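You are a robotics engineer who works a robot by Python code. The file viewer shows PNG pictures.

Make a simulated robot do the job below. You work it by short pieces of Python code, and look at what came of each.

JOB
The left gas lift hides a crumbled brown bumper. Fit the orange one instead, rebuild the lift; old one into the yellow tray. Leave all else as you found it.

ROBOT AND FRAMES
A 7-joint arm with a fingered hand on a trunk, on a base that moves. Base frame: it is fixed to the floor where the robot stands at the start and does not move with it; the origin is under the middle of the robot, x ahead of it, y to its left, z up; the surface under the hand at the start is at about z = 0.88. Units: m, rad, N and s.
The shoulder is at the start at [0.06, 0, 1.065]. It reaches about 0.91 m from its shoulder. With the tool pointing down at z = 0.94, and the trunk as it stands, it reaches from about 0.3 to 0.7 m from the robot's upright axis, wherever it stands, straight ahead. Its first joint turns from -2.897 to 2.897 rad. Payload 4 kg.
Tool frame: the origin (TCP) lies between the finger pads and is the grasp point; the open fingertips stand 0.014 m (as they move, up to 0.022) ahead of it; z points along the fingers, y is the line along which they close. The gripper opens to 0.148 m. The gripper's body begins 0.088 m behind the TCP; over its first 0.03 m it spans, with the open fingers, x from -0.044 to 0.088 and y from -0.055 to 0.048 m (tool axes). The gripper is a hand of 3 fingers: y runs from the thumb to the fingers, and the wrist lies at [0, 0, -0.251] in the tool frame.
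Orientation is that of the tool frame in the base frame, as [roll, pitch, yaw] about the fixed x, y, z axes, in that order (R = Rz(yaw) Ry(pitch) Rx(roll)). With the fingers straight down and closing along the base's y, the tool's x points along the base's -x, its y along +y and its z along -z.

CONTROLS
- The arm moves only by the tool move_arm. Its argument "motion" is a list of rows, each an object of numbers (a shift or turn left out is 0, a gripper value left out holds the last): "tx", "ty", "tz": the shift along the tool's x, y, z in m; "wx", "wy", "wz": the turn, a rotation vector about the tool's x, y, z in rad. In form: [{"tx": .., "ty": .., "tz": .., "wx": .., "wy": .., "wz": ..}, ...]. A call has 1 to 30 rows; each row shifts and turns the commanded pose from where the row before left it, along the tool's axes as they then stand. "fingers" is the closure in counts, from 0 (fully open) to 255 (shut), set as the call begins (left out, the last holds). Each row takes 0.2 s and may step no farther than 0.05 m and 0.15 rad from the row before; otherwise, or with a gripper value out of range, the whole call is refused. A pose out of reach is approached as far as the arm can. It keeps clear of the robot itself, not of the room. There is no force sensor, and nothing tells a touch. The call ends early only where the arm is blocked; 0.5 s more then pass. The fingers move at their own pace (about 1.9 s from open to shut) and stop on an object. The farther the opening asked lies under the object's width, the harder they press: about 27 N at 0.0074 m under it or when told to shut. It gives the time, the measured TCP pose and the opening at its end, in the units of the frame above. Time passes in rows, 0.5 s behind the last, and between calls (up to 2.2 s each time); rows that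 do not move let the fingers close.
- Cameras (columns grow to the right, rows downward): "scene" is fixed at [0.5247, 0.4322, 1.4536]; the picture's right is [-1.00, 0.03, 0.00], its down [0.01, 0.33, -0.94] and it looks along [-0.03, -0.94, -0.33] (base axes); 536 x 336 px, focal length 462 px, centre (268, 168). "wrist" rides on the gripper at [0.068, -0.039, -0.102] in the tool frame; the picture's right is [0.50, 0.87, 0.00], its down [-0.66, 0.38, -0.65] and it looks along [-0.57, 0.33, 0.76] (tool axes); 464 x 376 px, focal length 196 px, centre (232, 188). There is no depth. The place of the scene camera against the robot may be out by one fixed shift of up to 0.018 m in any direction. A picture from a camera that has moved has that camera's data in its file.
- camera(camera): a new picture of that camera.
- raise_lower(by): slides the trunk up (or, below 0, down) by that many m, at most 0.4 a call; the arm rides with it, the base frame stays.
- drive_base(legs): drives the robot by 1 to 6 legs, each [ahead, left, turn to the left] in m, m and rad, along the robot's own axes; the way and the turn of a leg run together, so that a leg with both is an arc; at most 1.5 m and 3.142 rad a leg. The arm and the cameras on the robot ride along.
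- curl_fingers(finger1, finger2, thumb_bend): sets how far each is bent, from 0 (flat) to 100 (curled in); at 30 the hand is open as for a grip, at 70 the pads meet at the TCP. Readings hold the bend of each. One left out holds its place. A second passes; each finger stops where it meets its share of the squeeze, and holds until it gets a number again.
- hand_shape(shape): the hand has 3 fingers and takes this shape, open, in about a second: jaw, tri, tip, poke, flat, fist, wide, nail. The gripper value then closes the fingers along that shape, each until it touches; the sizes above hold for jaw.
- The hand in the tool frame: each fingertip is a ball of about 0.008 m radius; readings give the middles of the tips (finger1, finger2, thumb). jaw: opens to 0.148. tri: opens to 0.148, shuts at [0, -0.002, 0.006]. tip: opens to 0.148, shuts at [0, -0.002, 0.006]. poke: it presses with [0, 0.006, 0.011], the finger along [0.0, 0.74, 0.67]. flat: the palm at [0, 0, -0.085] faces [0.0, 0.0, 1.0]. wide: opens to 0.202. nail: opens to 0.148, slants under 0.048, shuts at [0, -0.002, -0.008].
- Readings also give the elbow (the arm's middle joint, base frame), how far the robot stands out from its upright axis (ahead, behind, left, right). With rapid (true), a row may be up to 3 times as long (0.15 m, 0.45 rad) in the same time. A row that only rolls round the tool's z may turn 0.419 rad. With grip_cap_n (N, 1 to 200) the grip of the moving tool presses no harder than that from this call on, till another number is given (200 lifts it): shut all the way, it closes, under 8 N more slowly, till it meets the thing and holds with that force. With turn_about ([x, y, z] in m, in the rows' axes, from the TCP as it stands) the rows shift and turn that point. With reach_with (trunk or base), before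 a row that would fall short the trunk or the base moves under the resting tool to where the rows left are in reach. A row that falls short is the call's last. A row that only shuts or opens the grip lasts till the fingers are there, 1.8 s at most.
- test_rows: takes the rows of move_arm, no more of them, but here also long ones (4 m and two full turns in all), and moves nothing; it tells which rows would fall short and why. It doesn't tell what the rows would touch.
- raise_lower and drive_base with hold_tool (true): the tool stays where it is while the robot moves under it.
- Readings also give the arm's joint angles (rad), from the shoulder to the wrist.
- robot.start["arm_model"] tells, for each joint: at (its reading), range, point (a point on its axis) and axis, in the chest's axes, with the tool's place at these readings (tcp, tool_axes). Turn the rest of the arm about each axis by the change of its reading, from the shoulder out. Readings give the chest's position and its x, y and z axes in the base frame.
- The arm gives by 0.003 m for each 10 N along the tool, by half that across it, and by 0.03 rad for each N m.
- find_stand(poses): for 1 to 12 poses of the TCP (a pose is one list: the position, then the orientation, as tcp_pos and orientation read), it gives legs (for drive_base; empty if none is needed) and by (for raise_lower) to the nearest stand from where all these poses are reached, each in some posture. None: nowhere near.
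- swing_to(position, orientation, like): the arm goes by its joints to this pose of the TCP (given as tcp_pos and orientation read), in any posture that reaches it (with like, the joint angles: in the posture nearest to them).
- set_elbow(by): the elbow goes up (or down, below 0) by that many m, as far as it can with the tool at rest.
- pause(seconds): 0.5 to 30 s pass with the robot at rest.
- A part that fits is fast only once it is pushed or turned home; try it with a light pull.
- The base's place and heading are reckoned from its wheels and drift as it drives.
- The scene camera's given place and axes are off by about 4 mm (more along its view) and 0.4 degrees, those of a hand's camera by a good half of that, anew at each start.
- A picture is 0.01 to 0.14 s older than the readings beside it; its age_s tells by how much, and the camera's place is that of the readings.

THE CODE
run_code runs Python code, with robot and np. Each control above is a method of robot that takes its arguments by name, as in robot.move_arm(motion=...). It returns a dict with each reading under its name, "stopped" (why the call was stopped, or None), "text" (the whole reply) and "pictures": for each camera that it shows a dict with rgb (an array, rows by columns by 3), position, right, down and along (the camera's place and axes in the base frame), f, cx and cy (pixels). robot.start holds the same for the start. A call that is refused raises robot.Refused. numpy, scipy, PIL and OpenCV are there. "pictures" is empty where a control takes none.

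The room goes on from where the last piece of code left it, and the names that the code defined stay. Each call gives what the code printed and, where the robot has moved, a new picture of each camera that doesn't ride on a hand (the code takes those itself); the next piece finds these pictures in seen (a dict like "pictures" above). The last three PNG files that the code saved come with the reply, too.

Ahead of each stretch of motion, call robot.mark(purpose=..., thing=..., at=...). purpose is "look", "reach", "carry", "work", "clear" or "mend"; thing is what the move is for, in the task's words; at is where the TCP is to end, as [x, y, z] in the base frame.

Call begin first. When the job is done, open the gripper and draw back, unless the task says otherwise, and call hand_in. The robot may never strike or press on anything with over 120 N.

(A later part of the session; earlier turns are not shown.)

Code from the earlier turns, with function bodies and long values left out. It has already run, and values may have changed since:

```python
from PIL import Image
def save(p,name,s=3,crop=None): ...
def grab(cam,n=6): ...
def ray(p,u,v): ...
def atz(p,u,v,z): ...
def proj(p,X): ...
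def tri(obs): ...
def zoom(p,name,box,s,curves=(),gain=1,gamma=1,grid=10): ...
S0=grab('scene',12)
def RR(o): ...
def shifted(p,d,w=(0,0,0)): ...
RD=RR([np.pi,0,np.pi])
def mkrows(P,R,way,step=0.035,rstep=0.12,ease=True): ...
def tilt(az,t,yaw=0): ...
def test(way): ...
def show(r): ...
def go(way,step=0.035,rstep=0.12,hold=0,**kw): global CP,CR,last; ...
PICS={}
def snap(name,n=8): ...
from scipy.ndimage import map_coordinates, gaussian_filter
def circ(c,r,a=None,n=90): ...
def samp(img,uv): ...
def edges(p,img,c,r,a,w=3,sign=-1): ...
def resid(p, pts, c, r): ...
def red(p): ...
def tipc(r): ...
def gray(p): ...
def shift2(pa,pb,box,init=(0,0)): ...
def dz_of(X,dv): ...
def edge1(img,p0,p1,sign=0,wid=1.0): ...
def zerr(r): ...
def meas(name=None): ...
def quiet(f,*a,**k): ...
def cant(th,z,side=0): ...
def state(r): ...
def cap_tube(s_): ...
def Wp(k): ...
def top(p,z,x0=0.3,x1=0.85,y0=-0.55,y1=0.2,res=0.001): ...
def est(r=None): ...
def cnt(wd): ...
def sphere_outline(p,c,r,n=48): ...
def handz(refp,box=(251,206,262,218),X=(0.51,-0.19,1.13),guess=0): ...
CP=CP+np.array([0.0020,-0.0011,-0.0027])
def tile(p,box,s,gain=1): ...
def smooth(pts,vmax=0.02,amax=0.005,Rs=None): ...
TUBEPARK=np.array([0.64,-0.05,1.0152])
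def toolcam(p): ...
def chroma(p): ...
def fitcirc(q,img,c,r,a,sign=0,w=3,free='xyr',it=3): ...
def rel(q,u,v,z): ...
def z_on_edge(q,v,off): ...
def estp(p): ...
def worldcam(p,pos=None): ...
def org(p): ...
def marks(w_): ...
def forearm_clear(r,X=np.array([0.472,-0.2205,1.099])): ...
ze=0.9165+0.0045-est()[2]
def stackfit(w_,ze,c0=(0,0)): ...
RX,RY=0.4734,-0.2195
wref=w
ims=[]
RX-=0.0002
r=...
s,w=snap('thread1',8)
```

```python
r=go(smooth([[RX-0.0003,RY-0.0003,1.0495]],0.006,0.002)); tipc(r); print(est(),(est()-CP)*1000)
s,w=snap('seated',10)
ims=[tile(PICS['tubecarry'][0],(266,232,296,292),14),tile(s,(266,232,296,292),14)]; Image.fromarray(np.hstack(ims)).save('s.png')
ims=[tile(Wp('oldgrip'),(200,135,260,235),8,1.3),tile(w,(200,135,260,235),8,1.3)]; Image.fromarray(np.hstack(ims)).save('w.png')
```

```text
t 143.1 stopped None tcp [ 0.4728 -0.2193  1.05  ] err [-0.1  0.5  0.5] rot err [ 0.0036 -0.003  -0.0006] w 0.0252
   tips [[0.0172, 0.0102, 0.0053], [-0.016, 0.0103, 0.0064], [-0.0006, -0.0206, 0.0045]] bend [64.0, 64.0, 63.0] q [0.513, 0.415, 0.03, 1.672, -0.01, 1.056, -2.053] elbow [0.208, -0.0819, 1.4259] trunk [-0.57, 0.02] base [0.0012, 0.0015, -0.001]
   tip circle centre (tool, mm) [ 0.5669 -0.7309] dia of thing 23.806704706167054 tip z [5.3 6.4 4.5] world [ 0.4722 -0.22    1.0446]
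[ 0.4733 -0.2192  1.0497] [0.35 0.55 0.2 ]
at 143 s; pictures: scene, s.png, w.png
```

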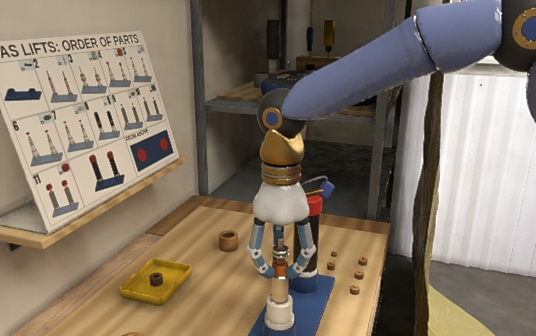

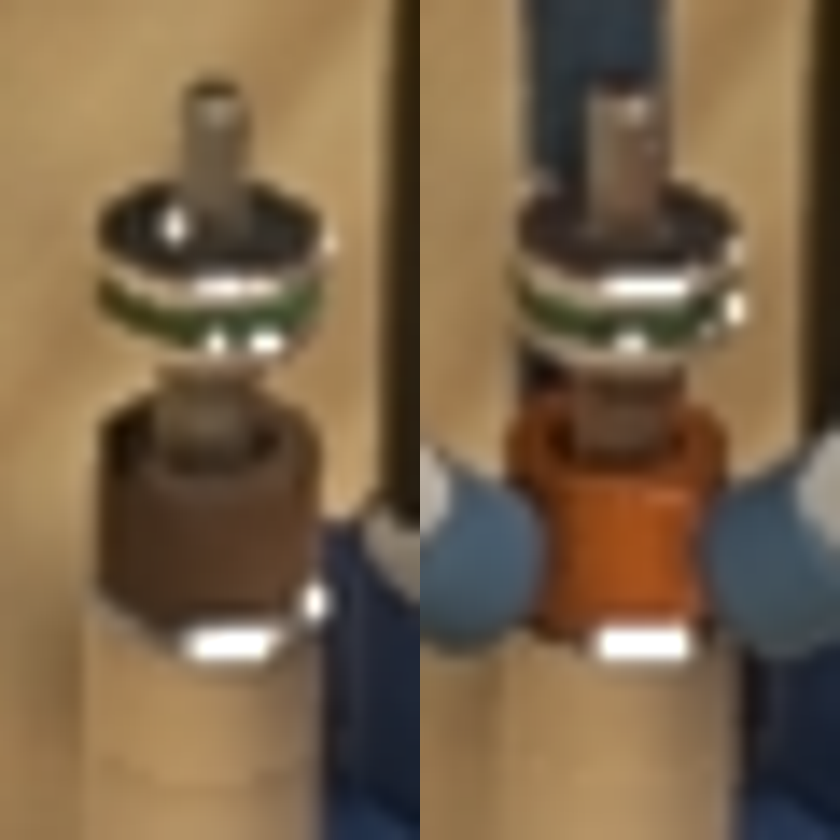

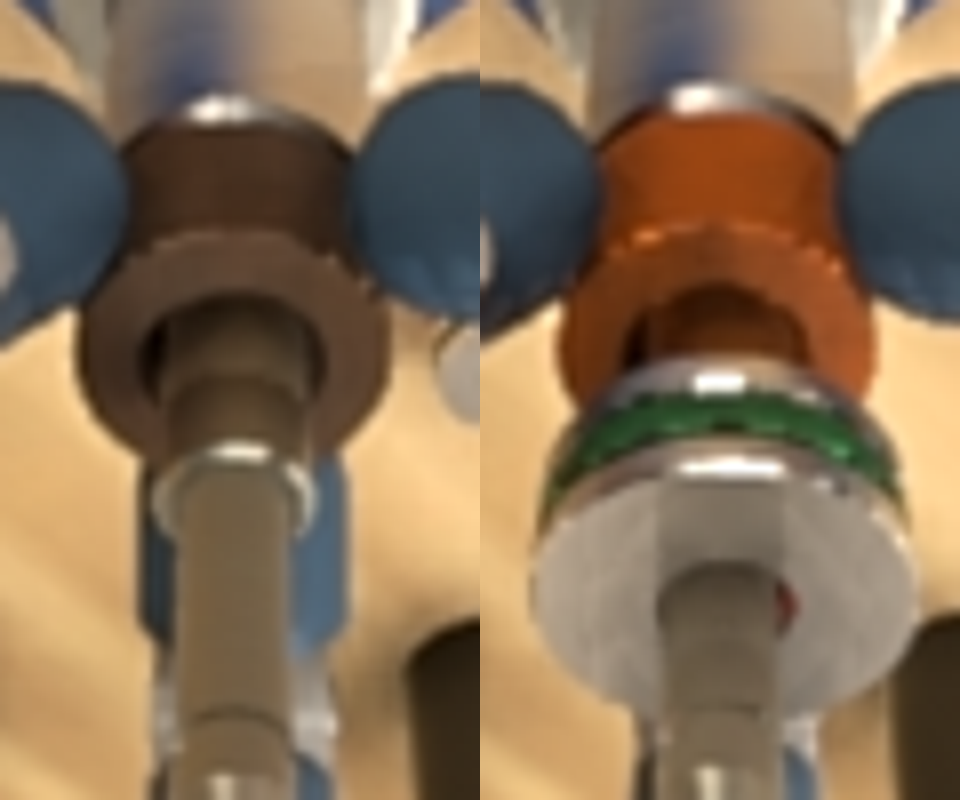

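```python
robot.mark(purpose='work',thing='orange bumper: press it home',at=[0.473,-0.22,1.048])
wref=w
r=go([([RX-0.0006,RY-0.0005,1.0472],RD,0.002)]); w=grab('wrist',8); print(est(),shift2(wref,w,(216,150,244,168)))
robot.mark(purpose='clear',thing='orange bumper',at=[0.473,-0.22,1.125])
r=go([([RX-0.0006,RY-0.0005,1.049],RD,0.002)],hold=2,fingers=cnt(0.05)); tipc(r)
r=go(smooth([[RX-0.0006,RY-0.0005,1.125]],0.022,0.007))
s,w=snap('bumperdone',10)
ims=[tile(PICS['tubecarry'][0],(262,232,300,334),9),tile(s,(262,232,300,334),9)]; Image.fromarray(np.hstack(ims)).save('s.png')
ims=[tile(Wp('prestack'),(200,70,260,175),8,1.3),tile(w,(200,70,260,175),8,1.3)]; Image.fromarray(np.hstack(ims)).save('w.png')
print('stack vs before',shift2(PICS['tubecarry'][0],s,(272,243,290,258)),'flange',shift2(S0,s,(264,326,296,335)))
```

```text
t 143.8 stopped None tcp [ 0.4732 -0.2182  1.0487] err [0.6 1.8 1.5] rot err [ 0.0036 -0.003  -0.0006] w 0.0251
   tips [[0.0165, 0.01, 0.0048], [-0.016, 0.0103, 0.0064], [-0.0002, -0.0191, 0.0049]] bend [64.0, 64.0, 63.0] q [0.513, 0.415, 0.03, 1.674, -0.01, 1.052, -2.053] elbow [0.208, -0.0819, 1.4259] trunk [-0.57, 0.02] base [0.0012, 0.0015, -0.001]
[ 0.4736 -0.2187  1.0487] [-0.1629  0.6481]
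t 144.8 stopped None tcp [ 0.4739 -0.2199  1.0475] err [ 1.3  0.1 -1.5] rot err [ 0.0036 -0.001  -0.0006] w 0.0451
   tips [[0.0238, 0.0147, 0.0049], [-0.0253, 0.0154, 0.0074], [0.0003, -0.0297, 0.0046]] bend [59.0, 59.0, 57.0] q [0.515, 0.417, 0.03, 1.676, -0.01, 1.051, -2.054] elbow [0.2058, -0.0828, 1.4271] trunk [-0.57, 0.02] base [0.0012, 0.0015, -0.001]
   tip circle centre (tool, mm) [-0.9732 -0.6071] dia of thing 42.24153203644958 tip z [4.9 7.4 4.6] world [ 0.4749 -0.2205  1.0419]
t 146.4 stopped None tcp [ 0.4728 -0.2183  1.1242] err [ 0.2  1.7 -0.8] rot err [ 0.0036 -0.003  -0.0006] w 0.052
   tips [[0.0278, 0.0172, 0.0055], [-0.0286, 0.0172, 0.0062], [-0.0003, -0.0331, 0.0052]] bend [57.0, 57.0, 56.0] q [0.517, 0.347, 0.035, 1.532, -0.009, 1.264, -2.053] elbow [0.1886, -0.0723, 1.4348] trunk [-0.57, 0.02] base [0.0012, 0.0015, -0.001]
stack vs before [-0.0393 -0.0525] flange [-0.3876 -0.3322]
at 146 s; pictures: scene, s.png, w.png
```

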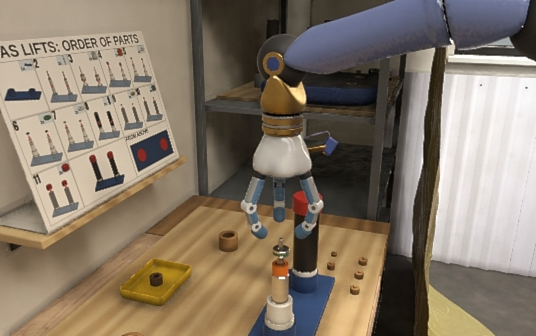

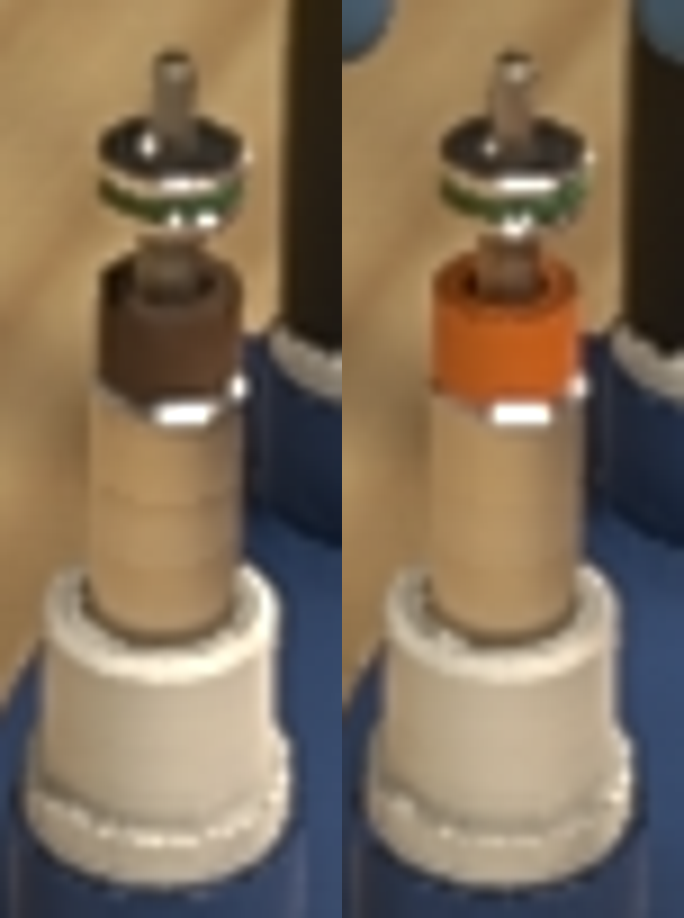

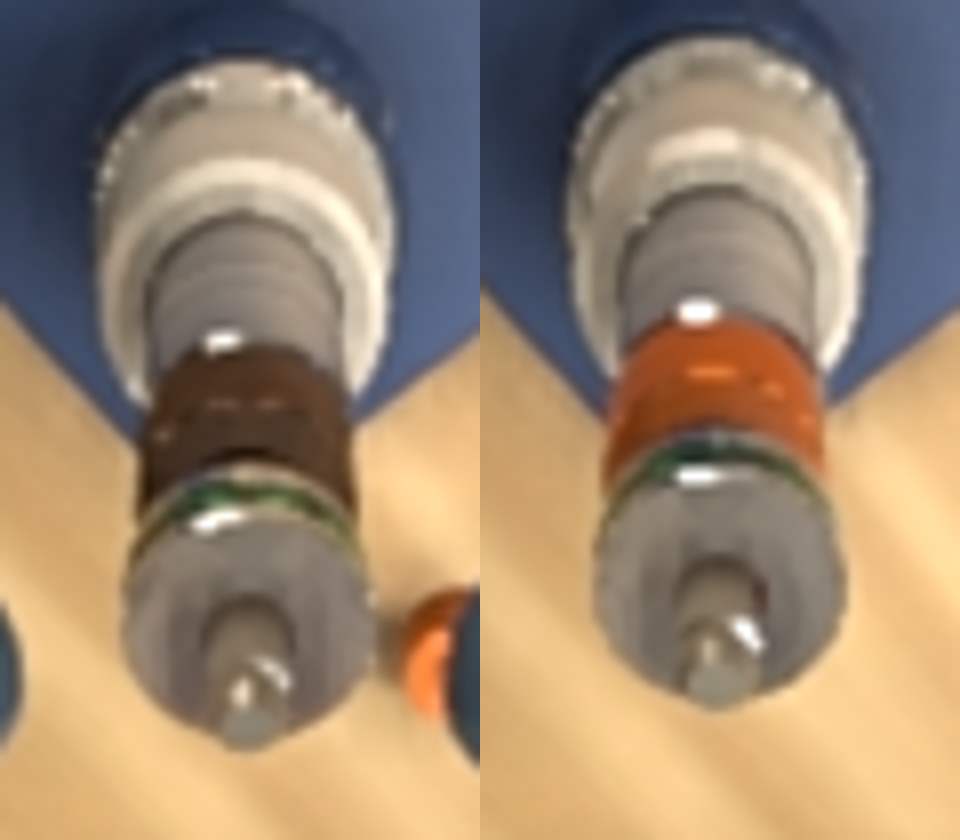

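```python
robot.mark(purpose='reach',thing='outer tube with brass washer and ring',at=TUBEPARK.tolist())
r=go(smooth([[0.50,-0.192,1.135],[0.60,-0.09,1.11],[0.638,-0.052,1.085],[0.64,-0.05,1.06],[0.64,-0.05,1.016]],0.03,0.007),fingers=cnt(0.066)); tipc(r); print(est(),(est()-CP)*1000)
s,w=snap('pretube2',14)
def tubefit(w_,ze,c0=(0,0)):
    q=toolcam(w_); x2,sd,e=fitcirc(q,gaussian_filter(gray(w_),0.3),[c0[0],c0[1],ze],0.0236,np.radians(30)+np.r_[np.linspace(0.5,1.3,15),-np.linspace(0.5,1.3,15)],sign=1,w=4,free='xyr'); print('   tube top',x2*1000,sd); return q,x2
zt=0.0085
for k in ('tubegrip','tubeup3','tubedown'): tubefit(Wp(k),zt)
q,x2=tubefit(w,zt+1.0158-est()[2])
zoom(w,'w.png',(180,80,280,225),7,[proj(q,circ(x2[:3],x2[3]))],gain=1.3)
```

```text
t 149.7 stopped None tcp [ 0.6398 -0.049   1.0166] err [-0.2  1.   0.6] rot err [ 0.0036 -0.003  -0.0006] w 0.0677
   tips [[0.0353, 0.02, 0.0041], [-0.0362, 0.0203, 0.0059], [-0.0005, -0.0411, 0.0047]] bend [52.0, 52.0, 51.0] q [0.145, 0.794, 0.11, 1.133, -0.08, 1.216, -1.611] elbow [0.3245, -0.0343, 1.3425] trunk [-0.57, 0.02] base [0.0012, 0.0015, -0.001]
   tip circle centre (tool, mm) [-0.5347 -0.0416] dia of thing 66.11682073974174 tip z [4.1 5.9 4.7] world [ 0.6403 -0.049   1.0117]
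[ 0.6395 -0.0489  1.0161] [-0.5   1.1   0.15]
   tube top [-2.4019 -1.2268  8.5    23.5882] 0.12075166363105032
   tube top [-1.5358  0.5463  8.5    23.7054] 0.16689305711927208
   tube top [-0.9503  0.5222  8.5    23.7906] 0.12513000781346767
   tube top [-0.7854 -1.2462  8.15   23.9346] 0.13644689507606217
at 150 s; pictures: scene, w.png
```

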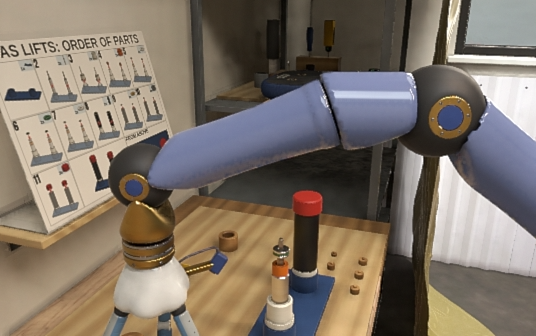

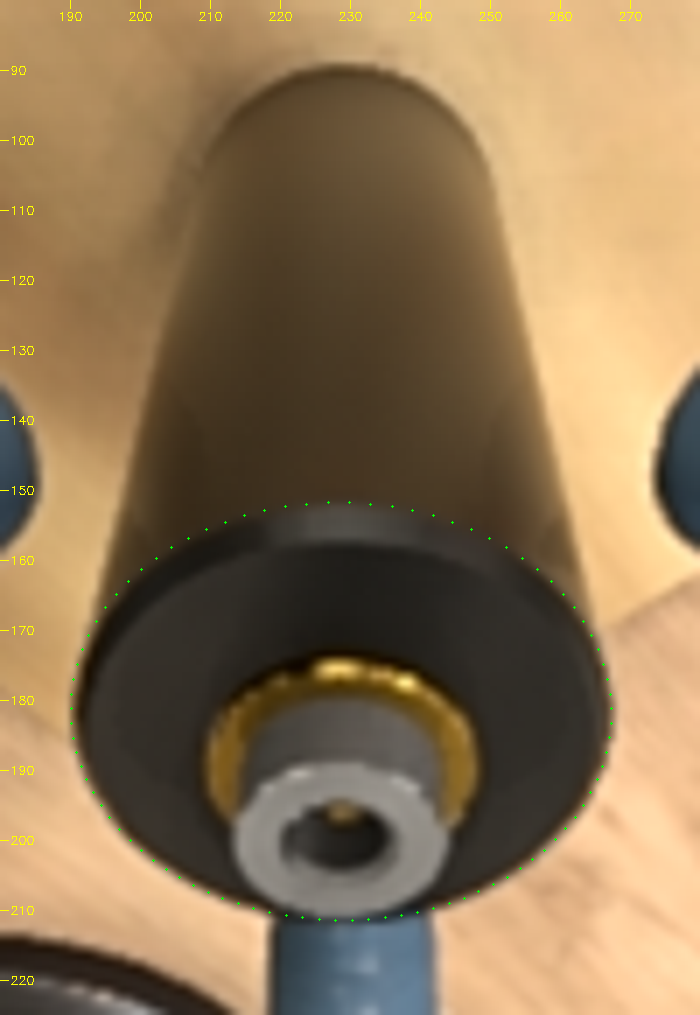

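```python
r=go([],hold=6,fingers=255,grip_cap_n=4); tipc(r)
r=go([],hold=2,fingers=255,grip_cap_n=14); tipc(r)
s,w1=snap('tubegrip2',10); tubefit(w1,zt)
robot.mark(purpose='carry',thing='outer tube with brass washer and ring, over the rod',at=[0.4725,-0.2205,1.076])
r=go(smooth([[0.64,-0.05,1.04]],0.008,0.003)); 
s,w=snap('tubelift2',10); q,x2=tubefit(w,zt)
ims=[tile(p,(185,80,275,220),5,1.3) for p in (Wp('pretube2'),w1,w)]; Image.fromarray(np.hstack(ims)).save('w.png')
```

```text
t 151.8 stopped None tcp [ 0.64   -0.0486  1.0164] err [0.  1.4 0.4] rot err [ 0.0036 -0.003  -0.0006] w 0.0462
   tips [[0.0257, 0.0155, 0.006], [-0.026, 0.0153, 0.0063], [0.0, -0.031, 0.0064]] bend [58.0, 58.0, 57.0] q [0.145, 0.794, 0.11, 1.133, -0.08, 1.216, -1.609] elbow [0.3252, -0.0334, 1.3446] trunk [-0.57, 0.02] base [0.0012, 0.0015, -0.001]
   tip circle centre (tool, mm) [-0.0881 -0.5993] dia of thing 44.8017331062099 tip z [6.  6.3 6.4] world [ 0.6401 -0.0492  1.0102]
t 152.3 stopped None tcp [ 0.6399 -0.0488  1.0161] err [-0.1  1.2  0.1] rot err [ 0.0036 -0.003  -0.0006] w 0.0455
   tips [[0.0252, 0.0146, 0.0053], [-0.026, 0.0153, 0.0063], [-0.0002, -0.0307, 0.0058]] bend [59.0, 58.0, 57.0] q [0.145, 0.796, 0.11, 1.133, -0.08, 1.216, -1.611] elbow [0.3252, -0.0327, 1.3449] trunk [-0.57, 0.02] base [0.0012, 0.0015, -0.001]
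   tip circle centre (tool, mm) [-0.6139 -0.6969] dia of thing 44.01183137734794 tip z [5.3 6.3 5.8] world [ 0.6405 -0.0495  1.0103]
   tube top [-0.7583 -1.3319  8.5    23.8232] 0.1378535752528481
t 153.6 stopped None tcp [ 0.6408 -0.0498  1.0393] err [ 0.8  0.2 -0.7] rot err [ 0.0036 -0.003  -0.0006] w 0.0455
   tips [[0.0252, 0.0146, 0.0053], [-0.026, 0.0153, 0.0063], [-0.0002, -0.0307, 0.0058]] bend [59.0, 58.0, 57.0] q [0.148, 0.778, 0.113, 1.087, -0.079, 1.278, -1.614] elbow [0.3235, -0.037, 1.3484] trunk [-0.57, 0.02] base [0.0012, 0.0015, -0.001]
   tube top [-0.6823 -1.3085  8.5    23.7839] 0.16734274201558566
at 154 s; pictures: scene, w.png
```

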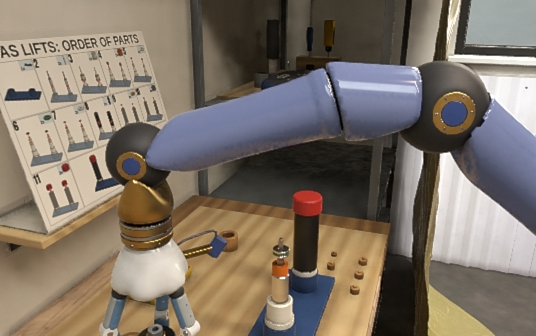

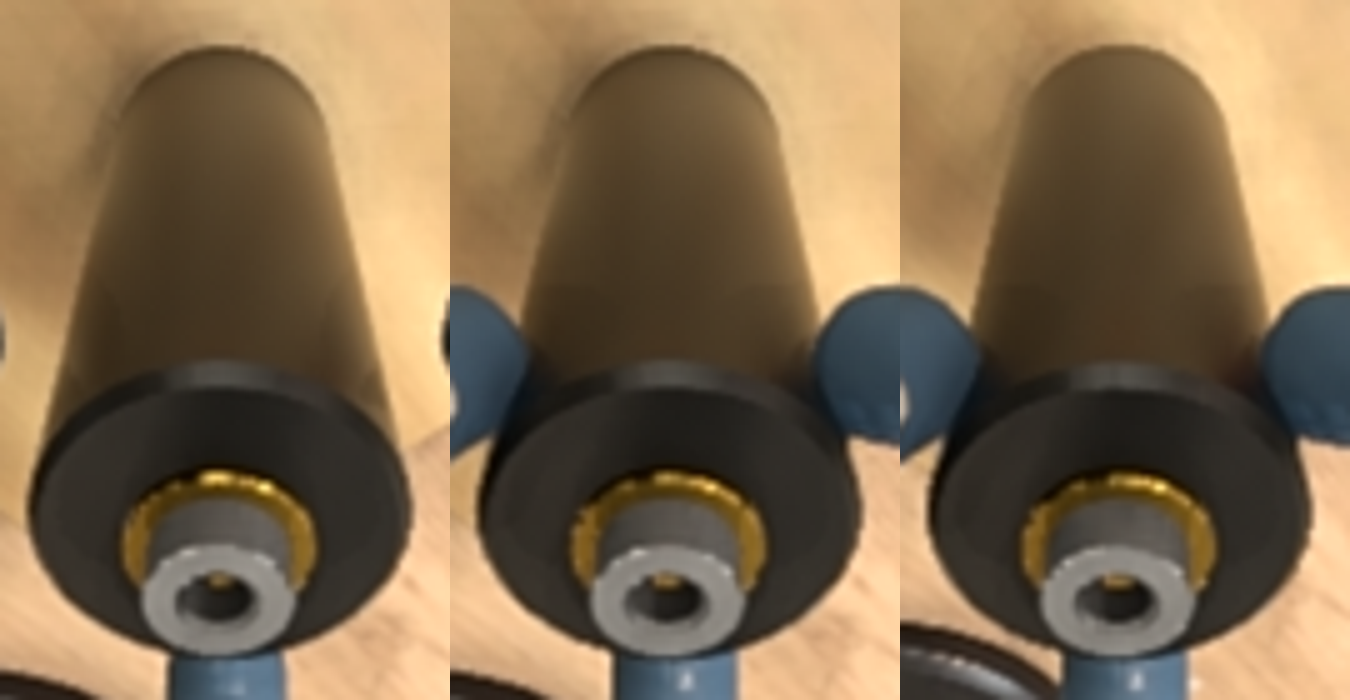

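```python
way=smooth([[0.632,-0.057,1.09],[0.585,-0.10,1.17],[0.515,-0.175,1.236],[0.4725,-0.2203,1.238]],0.02,0.003)
r=go(way); print(est(),(est()-CP)*1000)
s,w=snap('tubeover',10); q,x2=tubefit(w,zt)
zoom(s,'s.png',(255,215,305,336),8); zoom(w,'w.png',(185,50,275,220),6,gain=1.3)
```

```text
t 158.5 stopped None tcp [ 0.474  -0.2215  1.2367] err [ 1.5 -1.2 -1.3] rot err [ 0.0046 -0.003  -0.0006] w 0.0455
   tips [[0.0252, 0.0146, 0.0053], [-0.026, 0.0153, 0.0063], [-0.0002, -0.0307, 0.0058]] bend [59.0, 58.0, 57.0] q [0.538, 0.342, 0.063, 1.192, -0.016, 1.609, -2.049] elbow [0.1877, -0.0737, 1.439] trunk [-0.57, 0.02] base [0.0012, 0.0015, -0.001]
[ 0.474  -0.2213  1.2371] [ 1.5 -1.  -0.9]
   tube top [-0.8575 -1.2461  8.5    23.8814] 0.13831726658116789
at 159 s; pictures: scene, s.png, w.png
```

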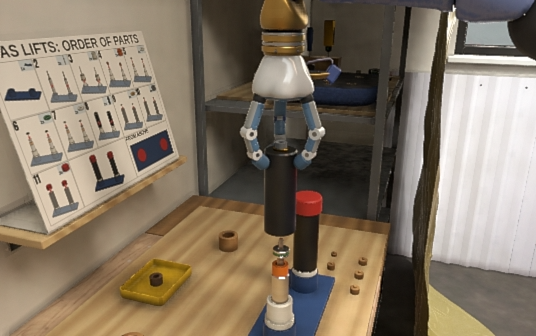

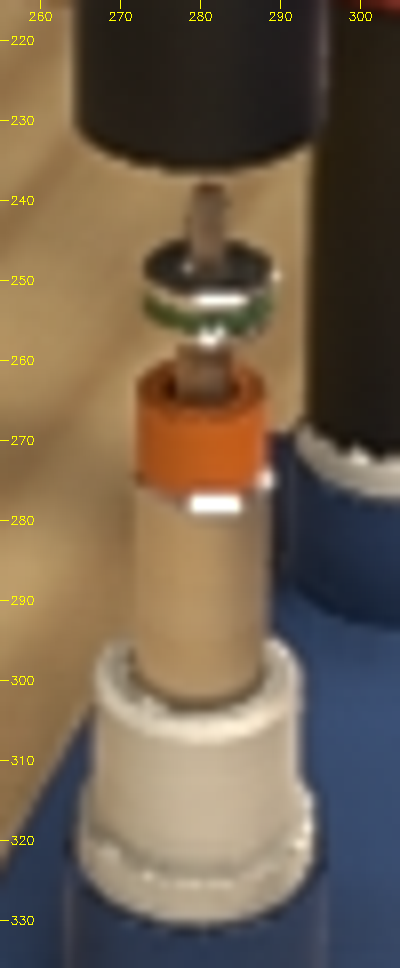

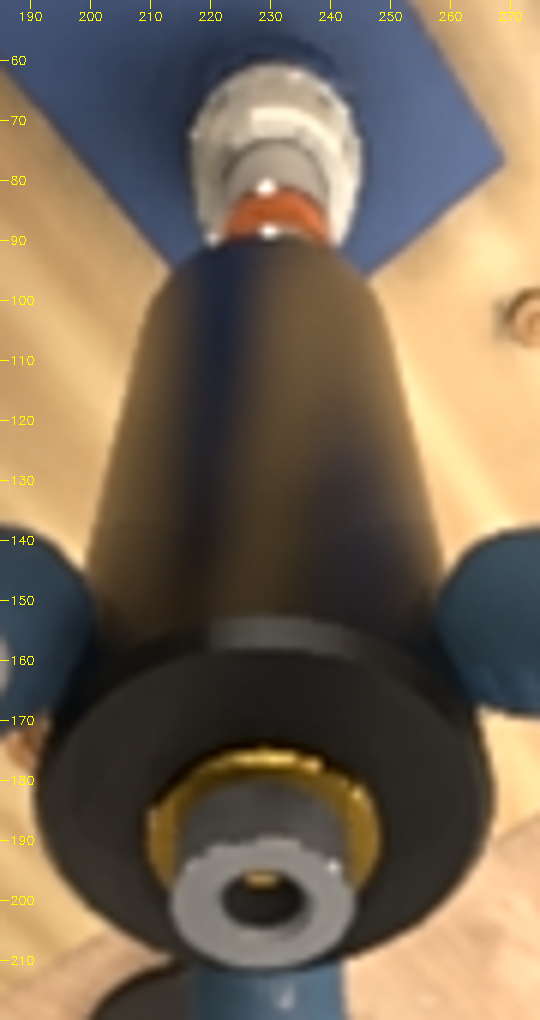

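```python
TX,TY=0.4718,-0.2198
r=go(smooth([[TX,TY,1.215],[TX,TY,1.119]],0.016,0.004)); print(est(),(est()-CP)*1000)
s,w=snap('tubelow1',12); q,x2=tubefit(w,zt)
def align(s,w):
    g=gray(s); dz=CP[2]-1.119; vb=290-dz*530; vt=236-dz*600
    def mid(img,a,b,v,s1,s2,wid): return (edge1(img,(a[0],v),(a[1],v),s1,wid)[0]+edge1(img,(b[0],v),(b[1],v),s2,wid)[0])/2
    print('   scene: tube left edge low %.2f high %.2f'%(edge1(g,(261,vb-3),(270,vb-3),-1,3)[0],edge1(g,(261,vt+12),(270,vt+12),-1,2)[0]))
zoom(s,'s.png',(255,210,305,336),8); zoom(w,'w.png',(195,60,265,130),12,gain=1.2)
align(s,w); 
print('ref: tube left edge at home',edge1(gray(PICS['pretube'][0]),(261,312),(270,312),-1,3)[0],edge1(gray(PICS['pretube'][0]),(261,258),(270,258),-1,3)[0])
```

```text
t 161.2 stopped None tcp [ 0.4725 -0.2212  1.1193] err [ 0.7 -1.4  0.3] rot err [ 0.0036 -0.001  -0.0006] w 0.0451
   tips [[0.0251, 0.0137, 0.0041], [-0.026, 0.0153, 0.0063], [-0.0002, -0.0307, 0.0058]] bend [59.0, 58.0, 57.0] q [0.539, 0.353, 0.063, 1.541, -0.019, 1.25, -2.046] elbow [0.1911, -0.074, 1.4358] trunk [-0.57, 0.02] base [0.0012, 0.0015, -0.001]
[ 0.4733 -0.2207  1.1194] [ 1.45 -0.9   0.45]
   tube top [-0.8135 -1.1942  8.5    23.5807] 0.19964967394378488
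   scene: tube left edge low 264.60 high 264.45
ref: tube left edge at home 266.15 265.8
at 161 s; pictures: scene, s.png, w.png
```

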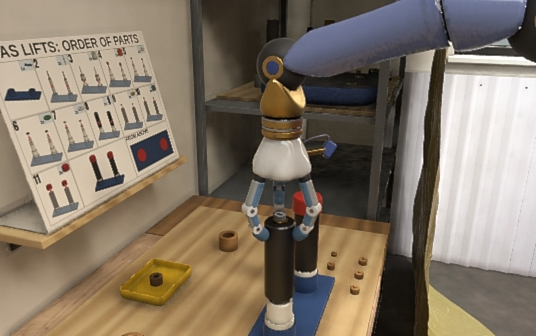

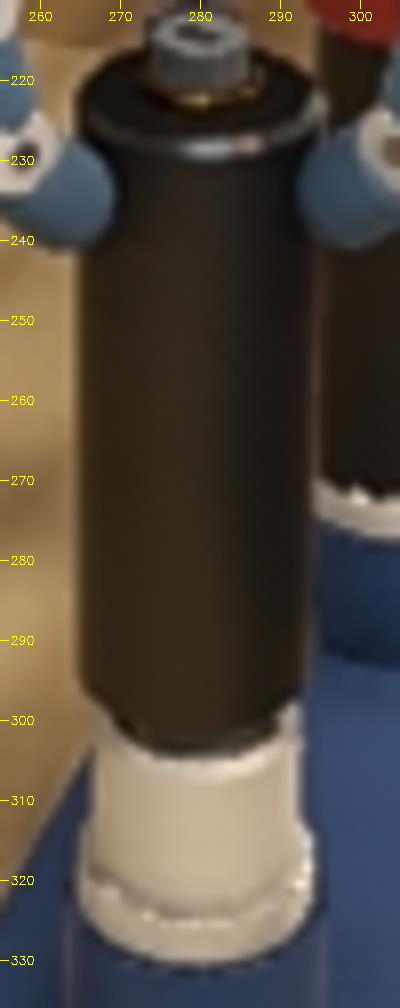

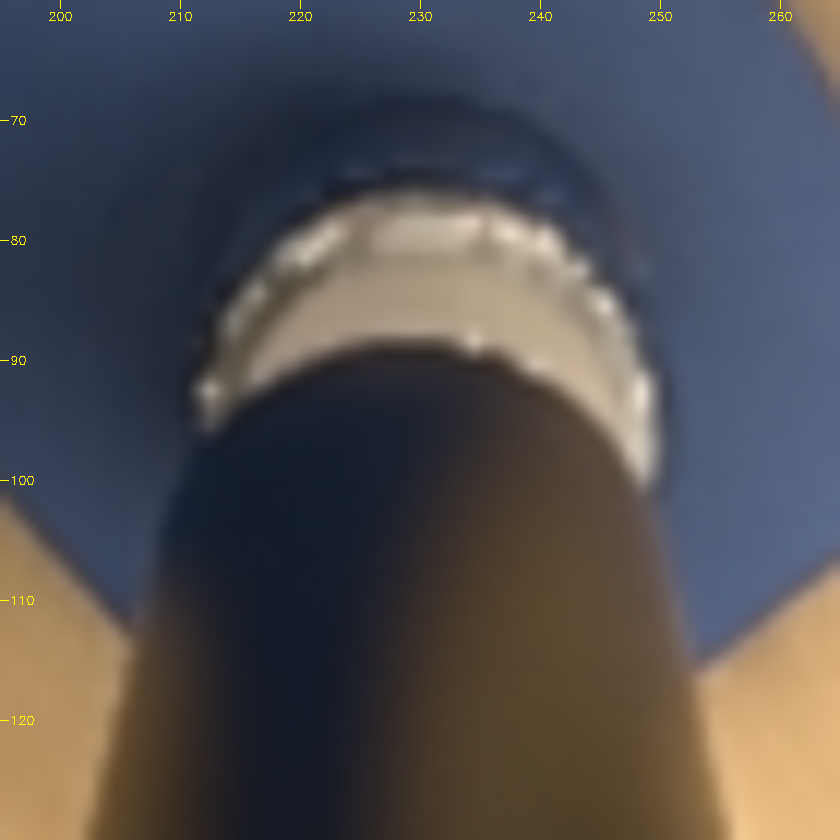

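```python
TX,TY=0.4703,-0.2182
r=go([([TX,TY,1.1175],RD,0.002)]); print(est(),(est()-CP)*1000)
s,w=snap('tubelow2',12); align(s,w)
zoom(s,'s.png',(255,210,305,336),8); zoom(w,'w.png',(195,60,265,130),12,gain=1.2)
```

```text
t 161.9 stopped None tcp [ 0.4705 -0.2185  1.1162] err [ 0.2 -0.3 -1.3] rot err [ 0.0036 -0.001  -0.0006] w 0.0455
   tips [[0.0254, 0.0149, 0.005], [-0.026, 0.0153, 0.0063], [-0.0002, -0.0307, 0.0058]] bend [59.0, 58.0, 57.0] q [0.539, 0.346, 0.063, 1.56, -0.019, 1.237, -2.044] elbow [0.1888, -0.0733, 1.4392] trunk [-0.57, 0.02] base [0.0012, 0.0015, -0.001]
[ 0.471  -0.2183  1.1163] [ 0.7  -0.15 -1.2 ]
   scene: tube left edge low 266.10 high 266.10
at 162 s; pictures: scene, s.png, w.png
```

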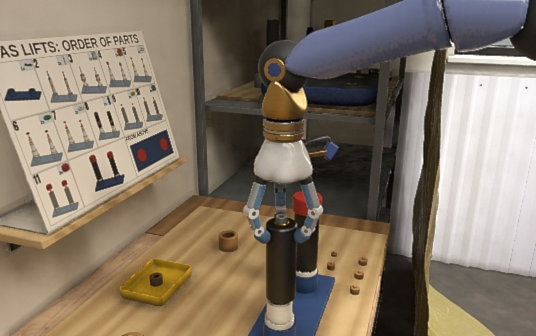

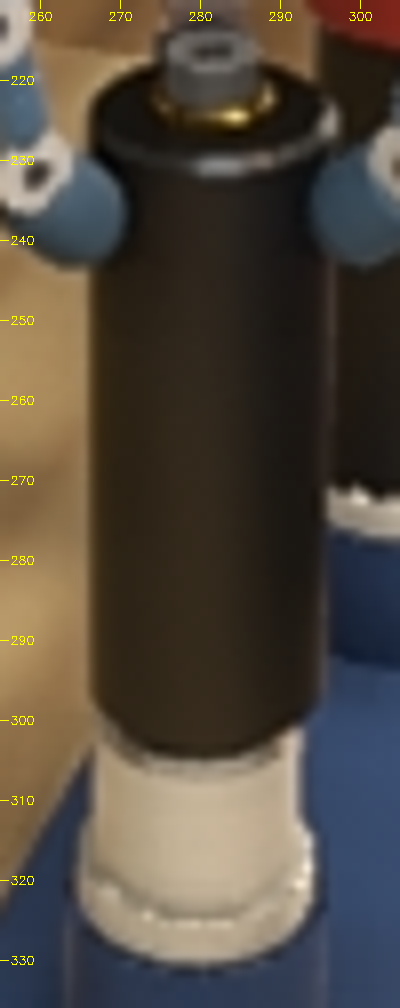

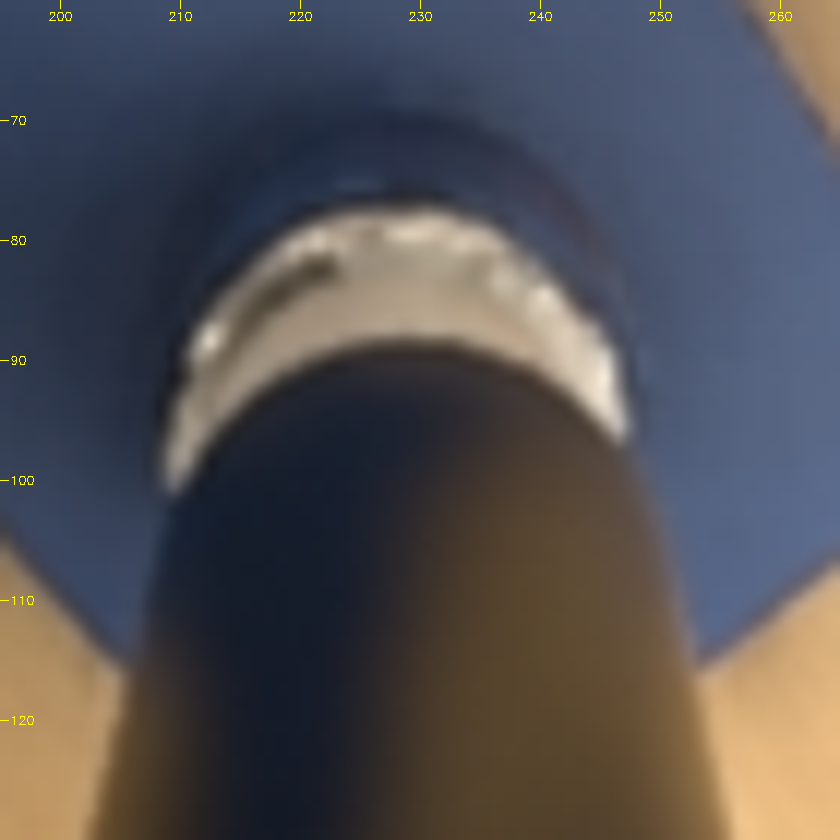

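```python
TX,TY=0.4709,-0.2186
r=go([([TX,TY,1.1155],RD,0.002),([TX,TY,1.104],RD,0.003)]); print(est(),(est()-CP)*1000)
s,w=snap('tubelow3',12); align(s,w); tubefit(w,zt)
zoom(s,'s.png',(255,210,305,336),8); zoom(w,'w.png',(195,65,265,220),7,gain=1.2)
```

```text
t 163.4 stopped None tcp [ 0.4717 -0.2198  1.1032] err [ 0.8 -1.2 -0.8] rot err [ 0.0036 -0.001  -0.0006] w 0.0456
   tips [[0.0254, 0.0149, 0.005], [-0.0261, 0.0144, 0.006], [-0.0002, -0.0307, 0.0058]] bend [59.0, 58.0, 57.0] q [0.539, 0.358, 0.063, 1.585, -0.019, 1.201, -2.044] elbow [0.1927, -0.0769, 1.4383] trunk [-0.57, 0.02] base [0.0012, 0.0015, -0.001]
[ 0.4722 -0.2195  1.103 ] [ 1.25 -0.9  -1.  ]
   scene: tube left edge low 266.10 high 265.60
   tube top [-0.3021 -0.9904  8.5    23.3604] 0.16620073398839338
at 163 s; pictures: scene, s.png, w.png
```

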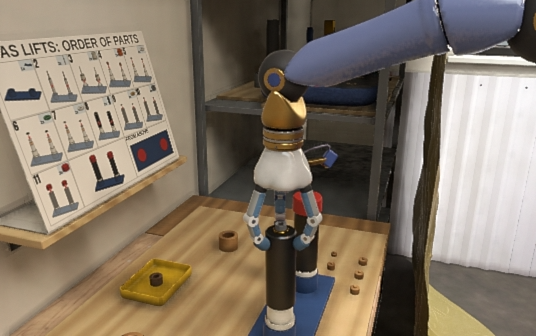

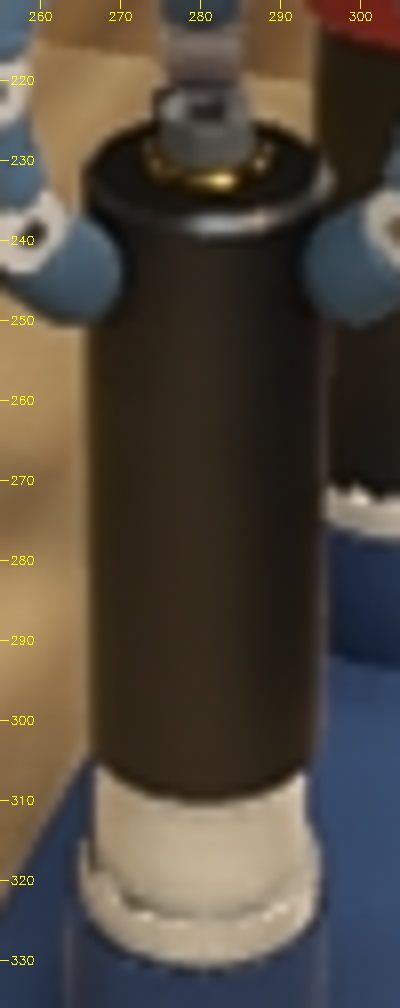

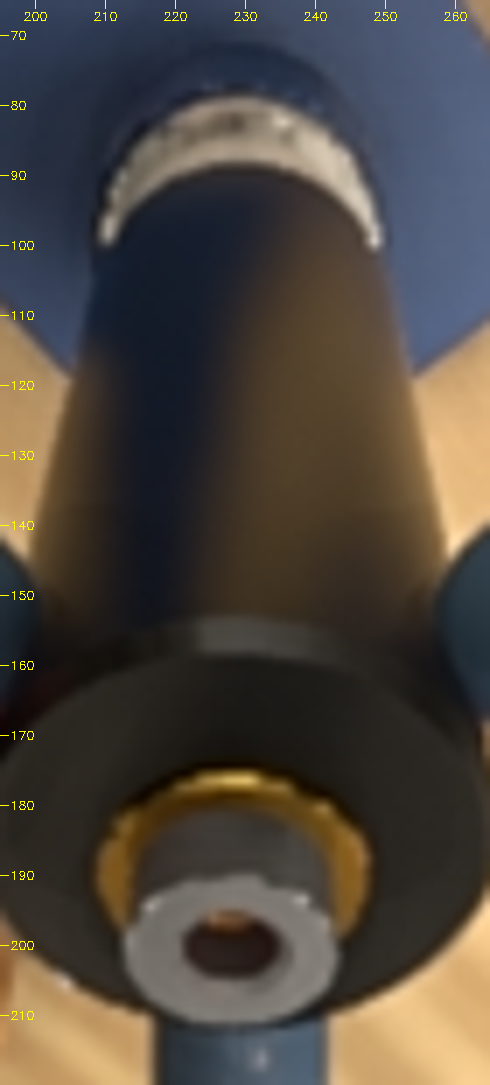

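```python
wref=w; ims=[]
for z in (1.0925,1.088,1.084,1.080):
    r=quiet(go,[([TX,TY,z],RD,0.003)]); w=grab('wrist',8); d=shift2(wref,w,(211,203,246,214)); d2=shift2(wref,w,(212,173,245,181)); e=est()-CP
    print(z,e*1000,'ring',d,'washer',d2); ims.append(tile(w,(204,168,254,218),7,1.5))
    if np.abs(d).max()>1.6 or e[2]>0.0012: break
Image.fromarray(np.hstack(ims)).save('w.png')
s,w=snap('tubelow4',8); zoom(s,'s.png',(255,220,305,336),8)
```

```text
1.0925 [ 0.9 -0.3 -1.4] ring [ 0.6821 -0.0513] washer [0.6408 0.0226]
1.088 [ 1.45 -1.   -1.95] ring [ 0.8905 -0.1278] washer [ 0.8382 -0.0047]
1.084 [ 0.85 -1.5  -1.3 ] ring [ 0.8725 -0.1176] washer [ 1.1548 -0.0408]
1.08 [ 0.55 -0.05 -0.95] ring [ 0.8776 -0.1778] washer [ 0.9753 -0.082 ]
at 167 s; pictures: scene, w.png, s.png
```

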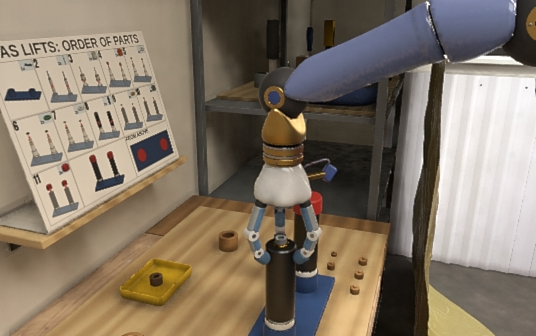

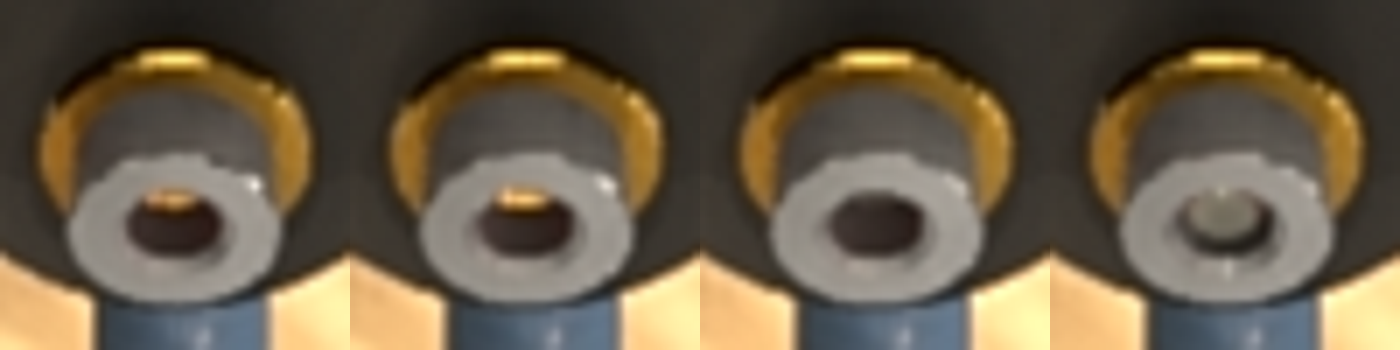

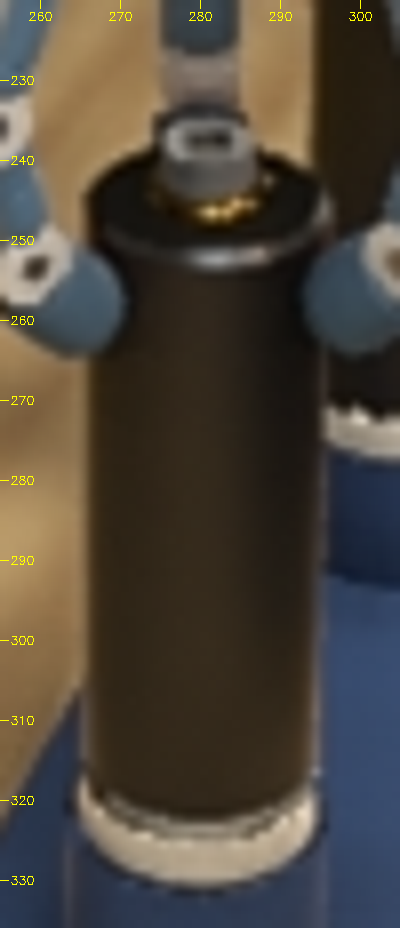

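```python
ims=[tile(Wp('tubegrip'),(204,168,254,218),7,1.5)]
for z in (1.0775,1.0755,1.0735):
    r=quiet(go,[([TX,TY,z],RD,0.002)]); w=grab('wrist',10); d=shift2(wref,w,(211,203,246,214)); d2=shift2(wref,w,(212,173,245,181)); e=est()-CP
    print(z,e*1000,'ring',d,'washer',d2); ims.append(tile(w,(204,168,254,218),7,1.5))
Image.fromarray(np.hstack(ims)).save('w.png')
s,w=snap('tubehome',10)
ims=[tile(PICS['tubegrip'][0],(260,228,302,336),9),tile(s,(260,228,302,336),9)]; Image.fromarray(np.hstack(ims)).save('s.png')
```

```text
1.0775 [ 1.3  -0.7  -0.75] ring [ 0.8535 -0.189 ] washer [ 1.241  -0.0592]
1.0755 [ 0.65 -1.2  -0.15] ring [0.7955 2.2992] washer [ 1.0672 -0.055 ]
1.0735 [ 0.7  -1.05  1.35] ring [0.8987 2.7825] washer [0.8595 0.1562]
at 170 s; pictures: scene, w.png, s.png
```

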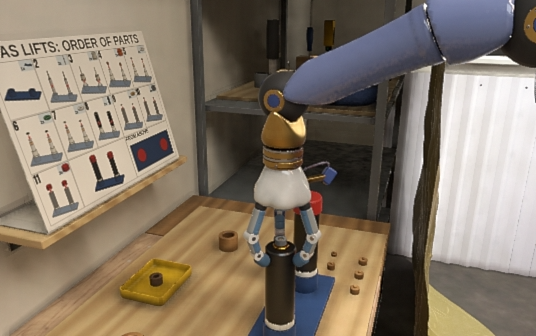

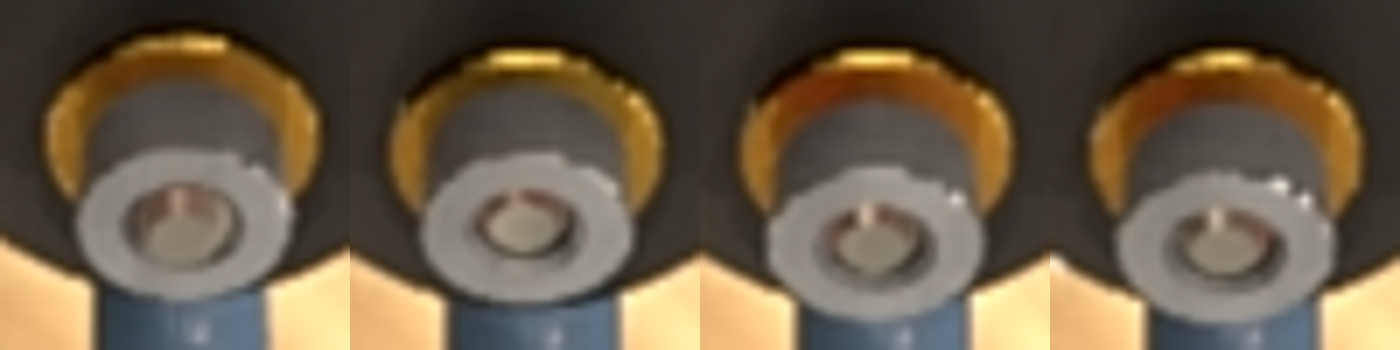

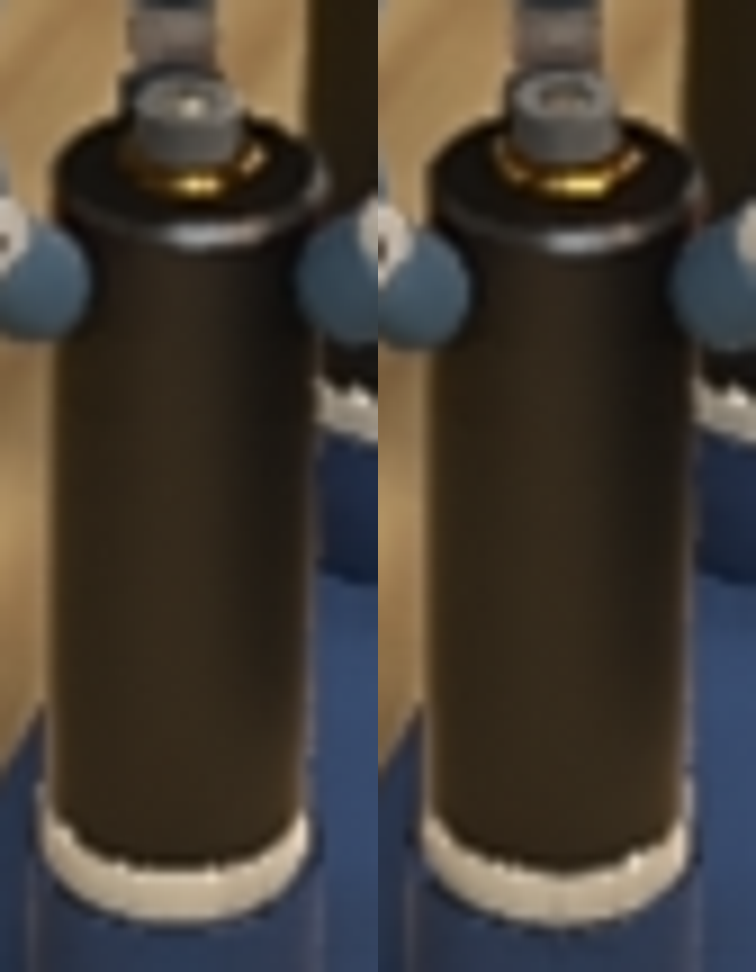

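```python
robot.mark(purpose='clear',thing='outer tube',at=[TX,TY,1.125])
r=go([([TX,TY,1.0755],RD,0.003)],hold=2,fingers=cnt(0.062))
r=go(smooth([[TX,TY,1.124]],0.018,0.006))
s,w1=snap('ringproud',14)
robot.mark(purpose='work',thing='retaining ring: press it home',at=[TX,TY,1.108])
r=go([([TX,TY,1.120],RD,0.001)],hold=1,fingers=cnt(0.006),grip_cap_n=20); tipc(r); print(est())
s,w=snap('prepress',14)
ims=[tile(Wp('prenut'),(205,130,255,180),10,1.5),tile(w1,(205,128,255,178),10,1.5)]; Image.fromarray(np.hstack(ims)).save('c.png')
zoom(s,'s.png',(261,215,301,260),20); zoom(w,'w.png',(195,125,265,205),11,gain=1.4)
```

```text
t 170.7 stopped None tcp [ 0.4721 -0.2194  1.0738] err [ 1.2 -0.8 -1.7] rot err [ 0.0036 -0.003  -0.0006] w 0.0606
   tips [[0.0317, 0.0193, 0.0061], [-0.0328, 0.0195, 0.006], [0.0003, -0.0375, 0.006]] bend [54.0, 54.0, 53.0] q [0.499, 0.382, 0.012, 1.639, 0.0, 1.121, -2.059] elbow [0.1984, -0.0753, 1.4304] trunk [-0.57, 0.02] base [0.0012, 0.0015, -0.001]
t 172.2 stopped None tcp [ 0.4728 -0.2175  1.1241] err [1.9 1.1 0.1] rot err [ 0.0036 -0.003  -0.0006] w 0.0625
   tips [[0.0334, 0.0196, 0.005], [-0.0332, 0.0182, 0.0059], [0.0008, -0.0393, 0.0047]] bend [54.0, 53.0, 53.0] q [0.501, 0.34, 0.014, 1.545, -0.002, 1.257, -2.058] elbow [0.1878, -0.0693, 1.4401] trunk [-0.57, 0.02] base [0.0012, 0.0015, -0.001]
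t 174.5 stopped None tcp [ 0.4723 -0.219   1.1202] err [ 1.4 -0.4  0.2] rot err [ 0.0036 -0.003  -0.0006] w 0.0069
   tips [[0.0077, 0.0046, 0.0031], [-0.0083, 0.004, 0.0034], [-0.0006, -0.0087, 0.0049]] bend [70.0, 70.0, 68.0] q [0.501, 0.344, 0.014, 1.552, -0.002, 1.246, -2.059] elbow [0.1906, -0.0738, 1.4375] trunk [-0.57, 0.02] base [0.0012, 0.0015, -0.001]
   tip circle centre (tool, mm) [-0.1484  0.258 ] dia of thing 1.9388305318529357 tip z [3.1 3.4 4.9] world [ 0.4725 -0.2187  1.1164]
[ 0.4723 -0.2195  1.1205]
at 174 s; pictures: scene, c.png, s.png, w.png
```

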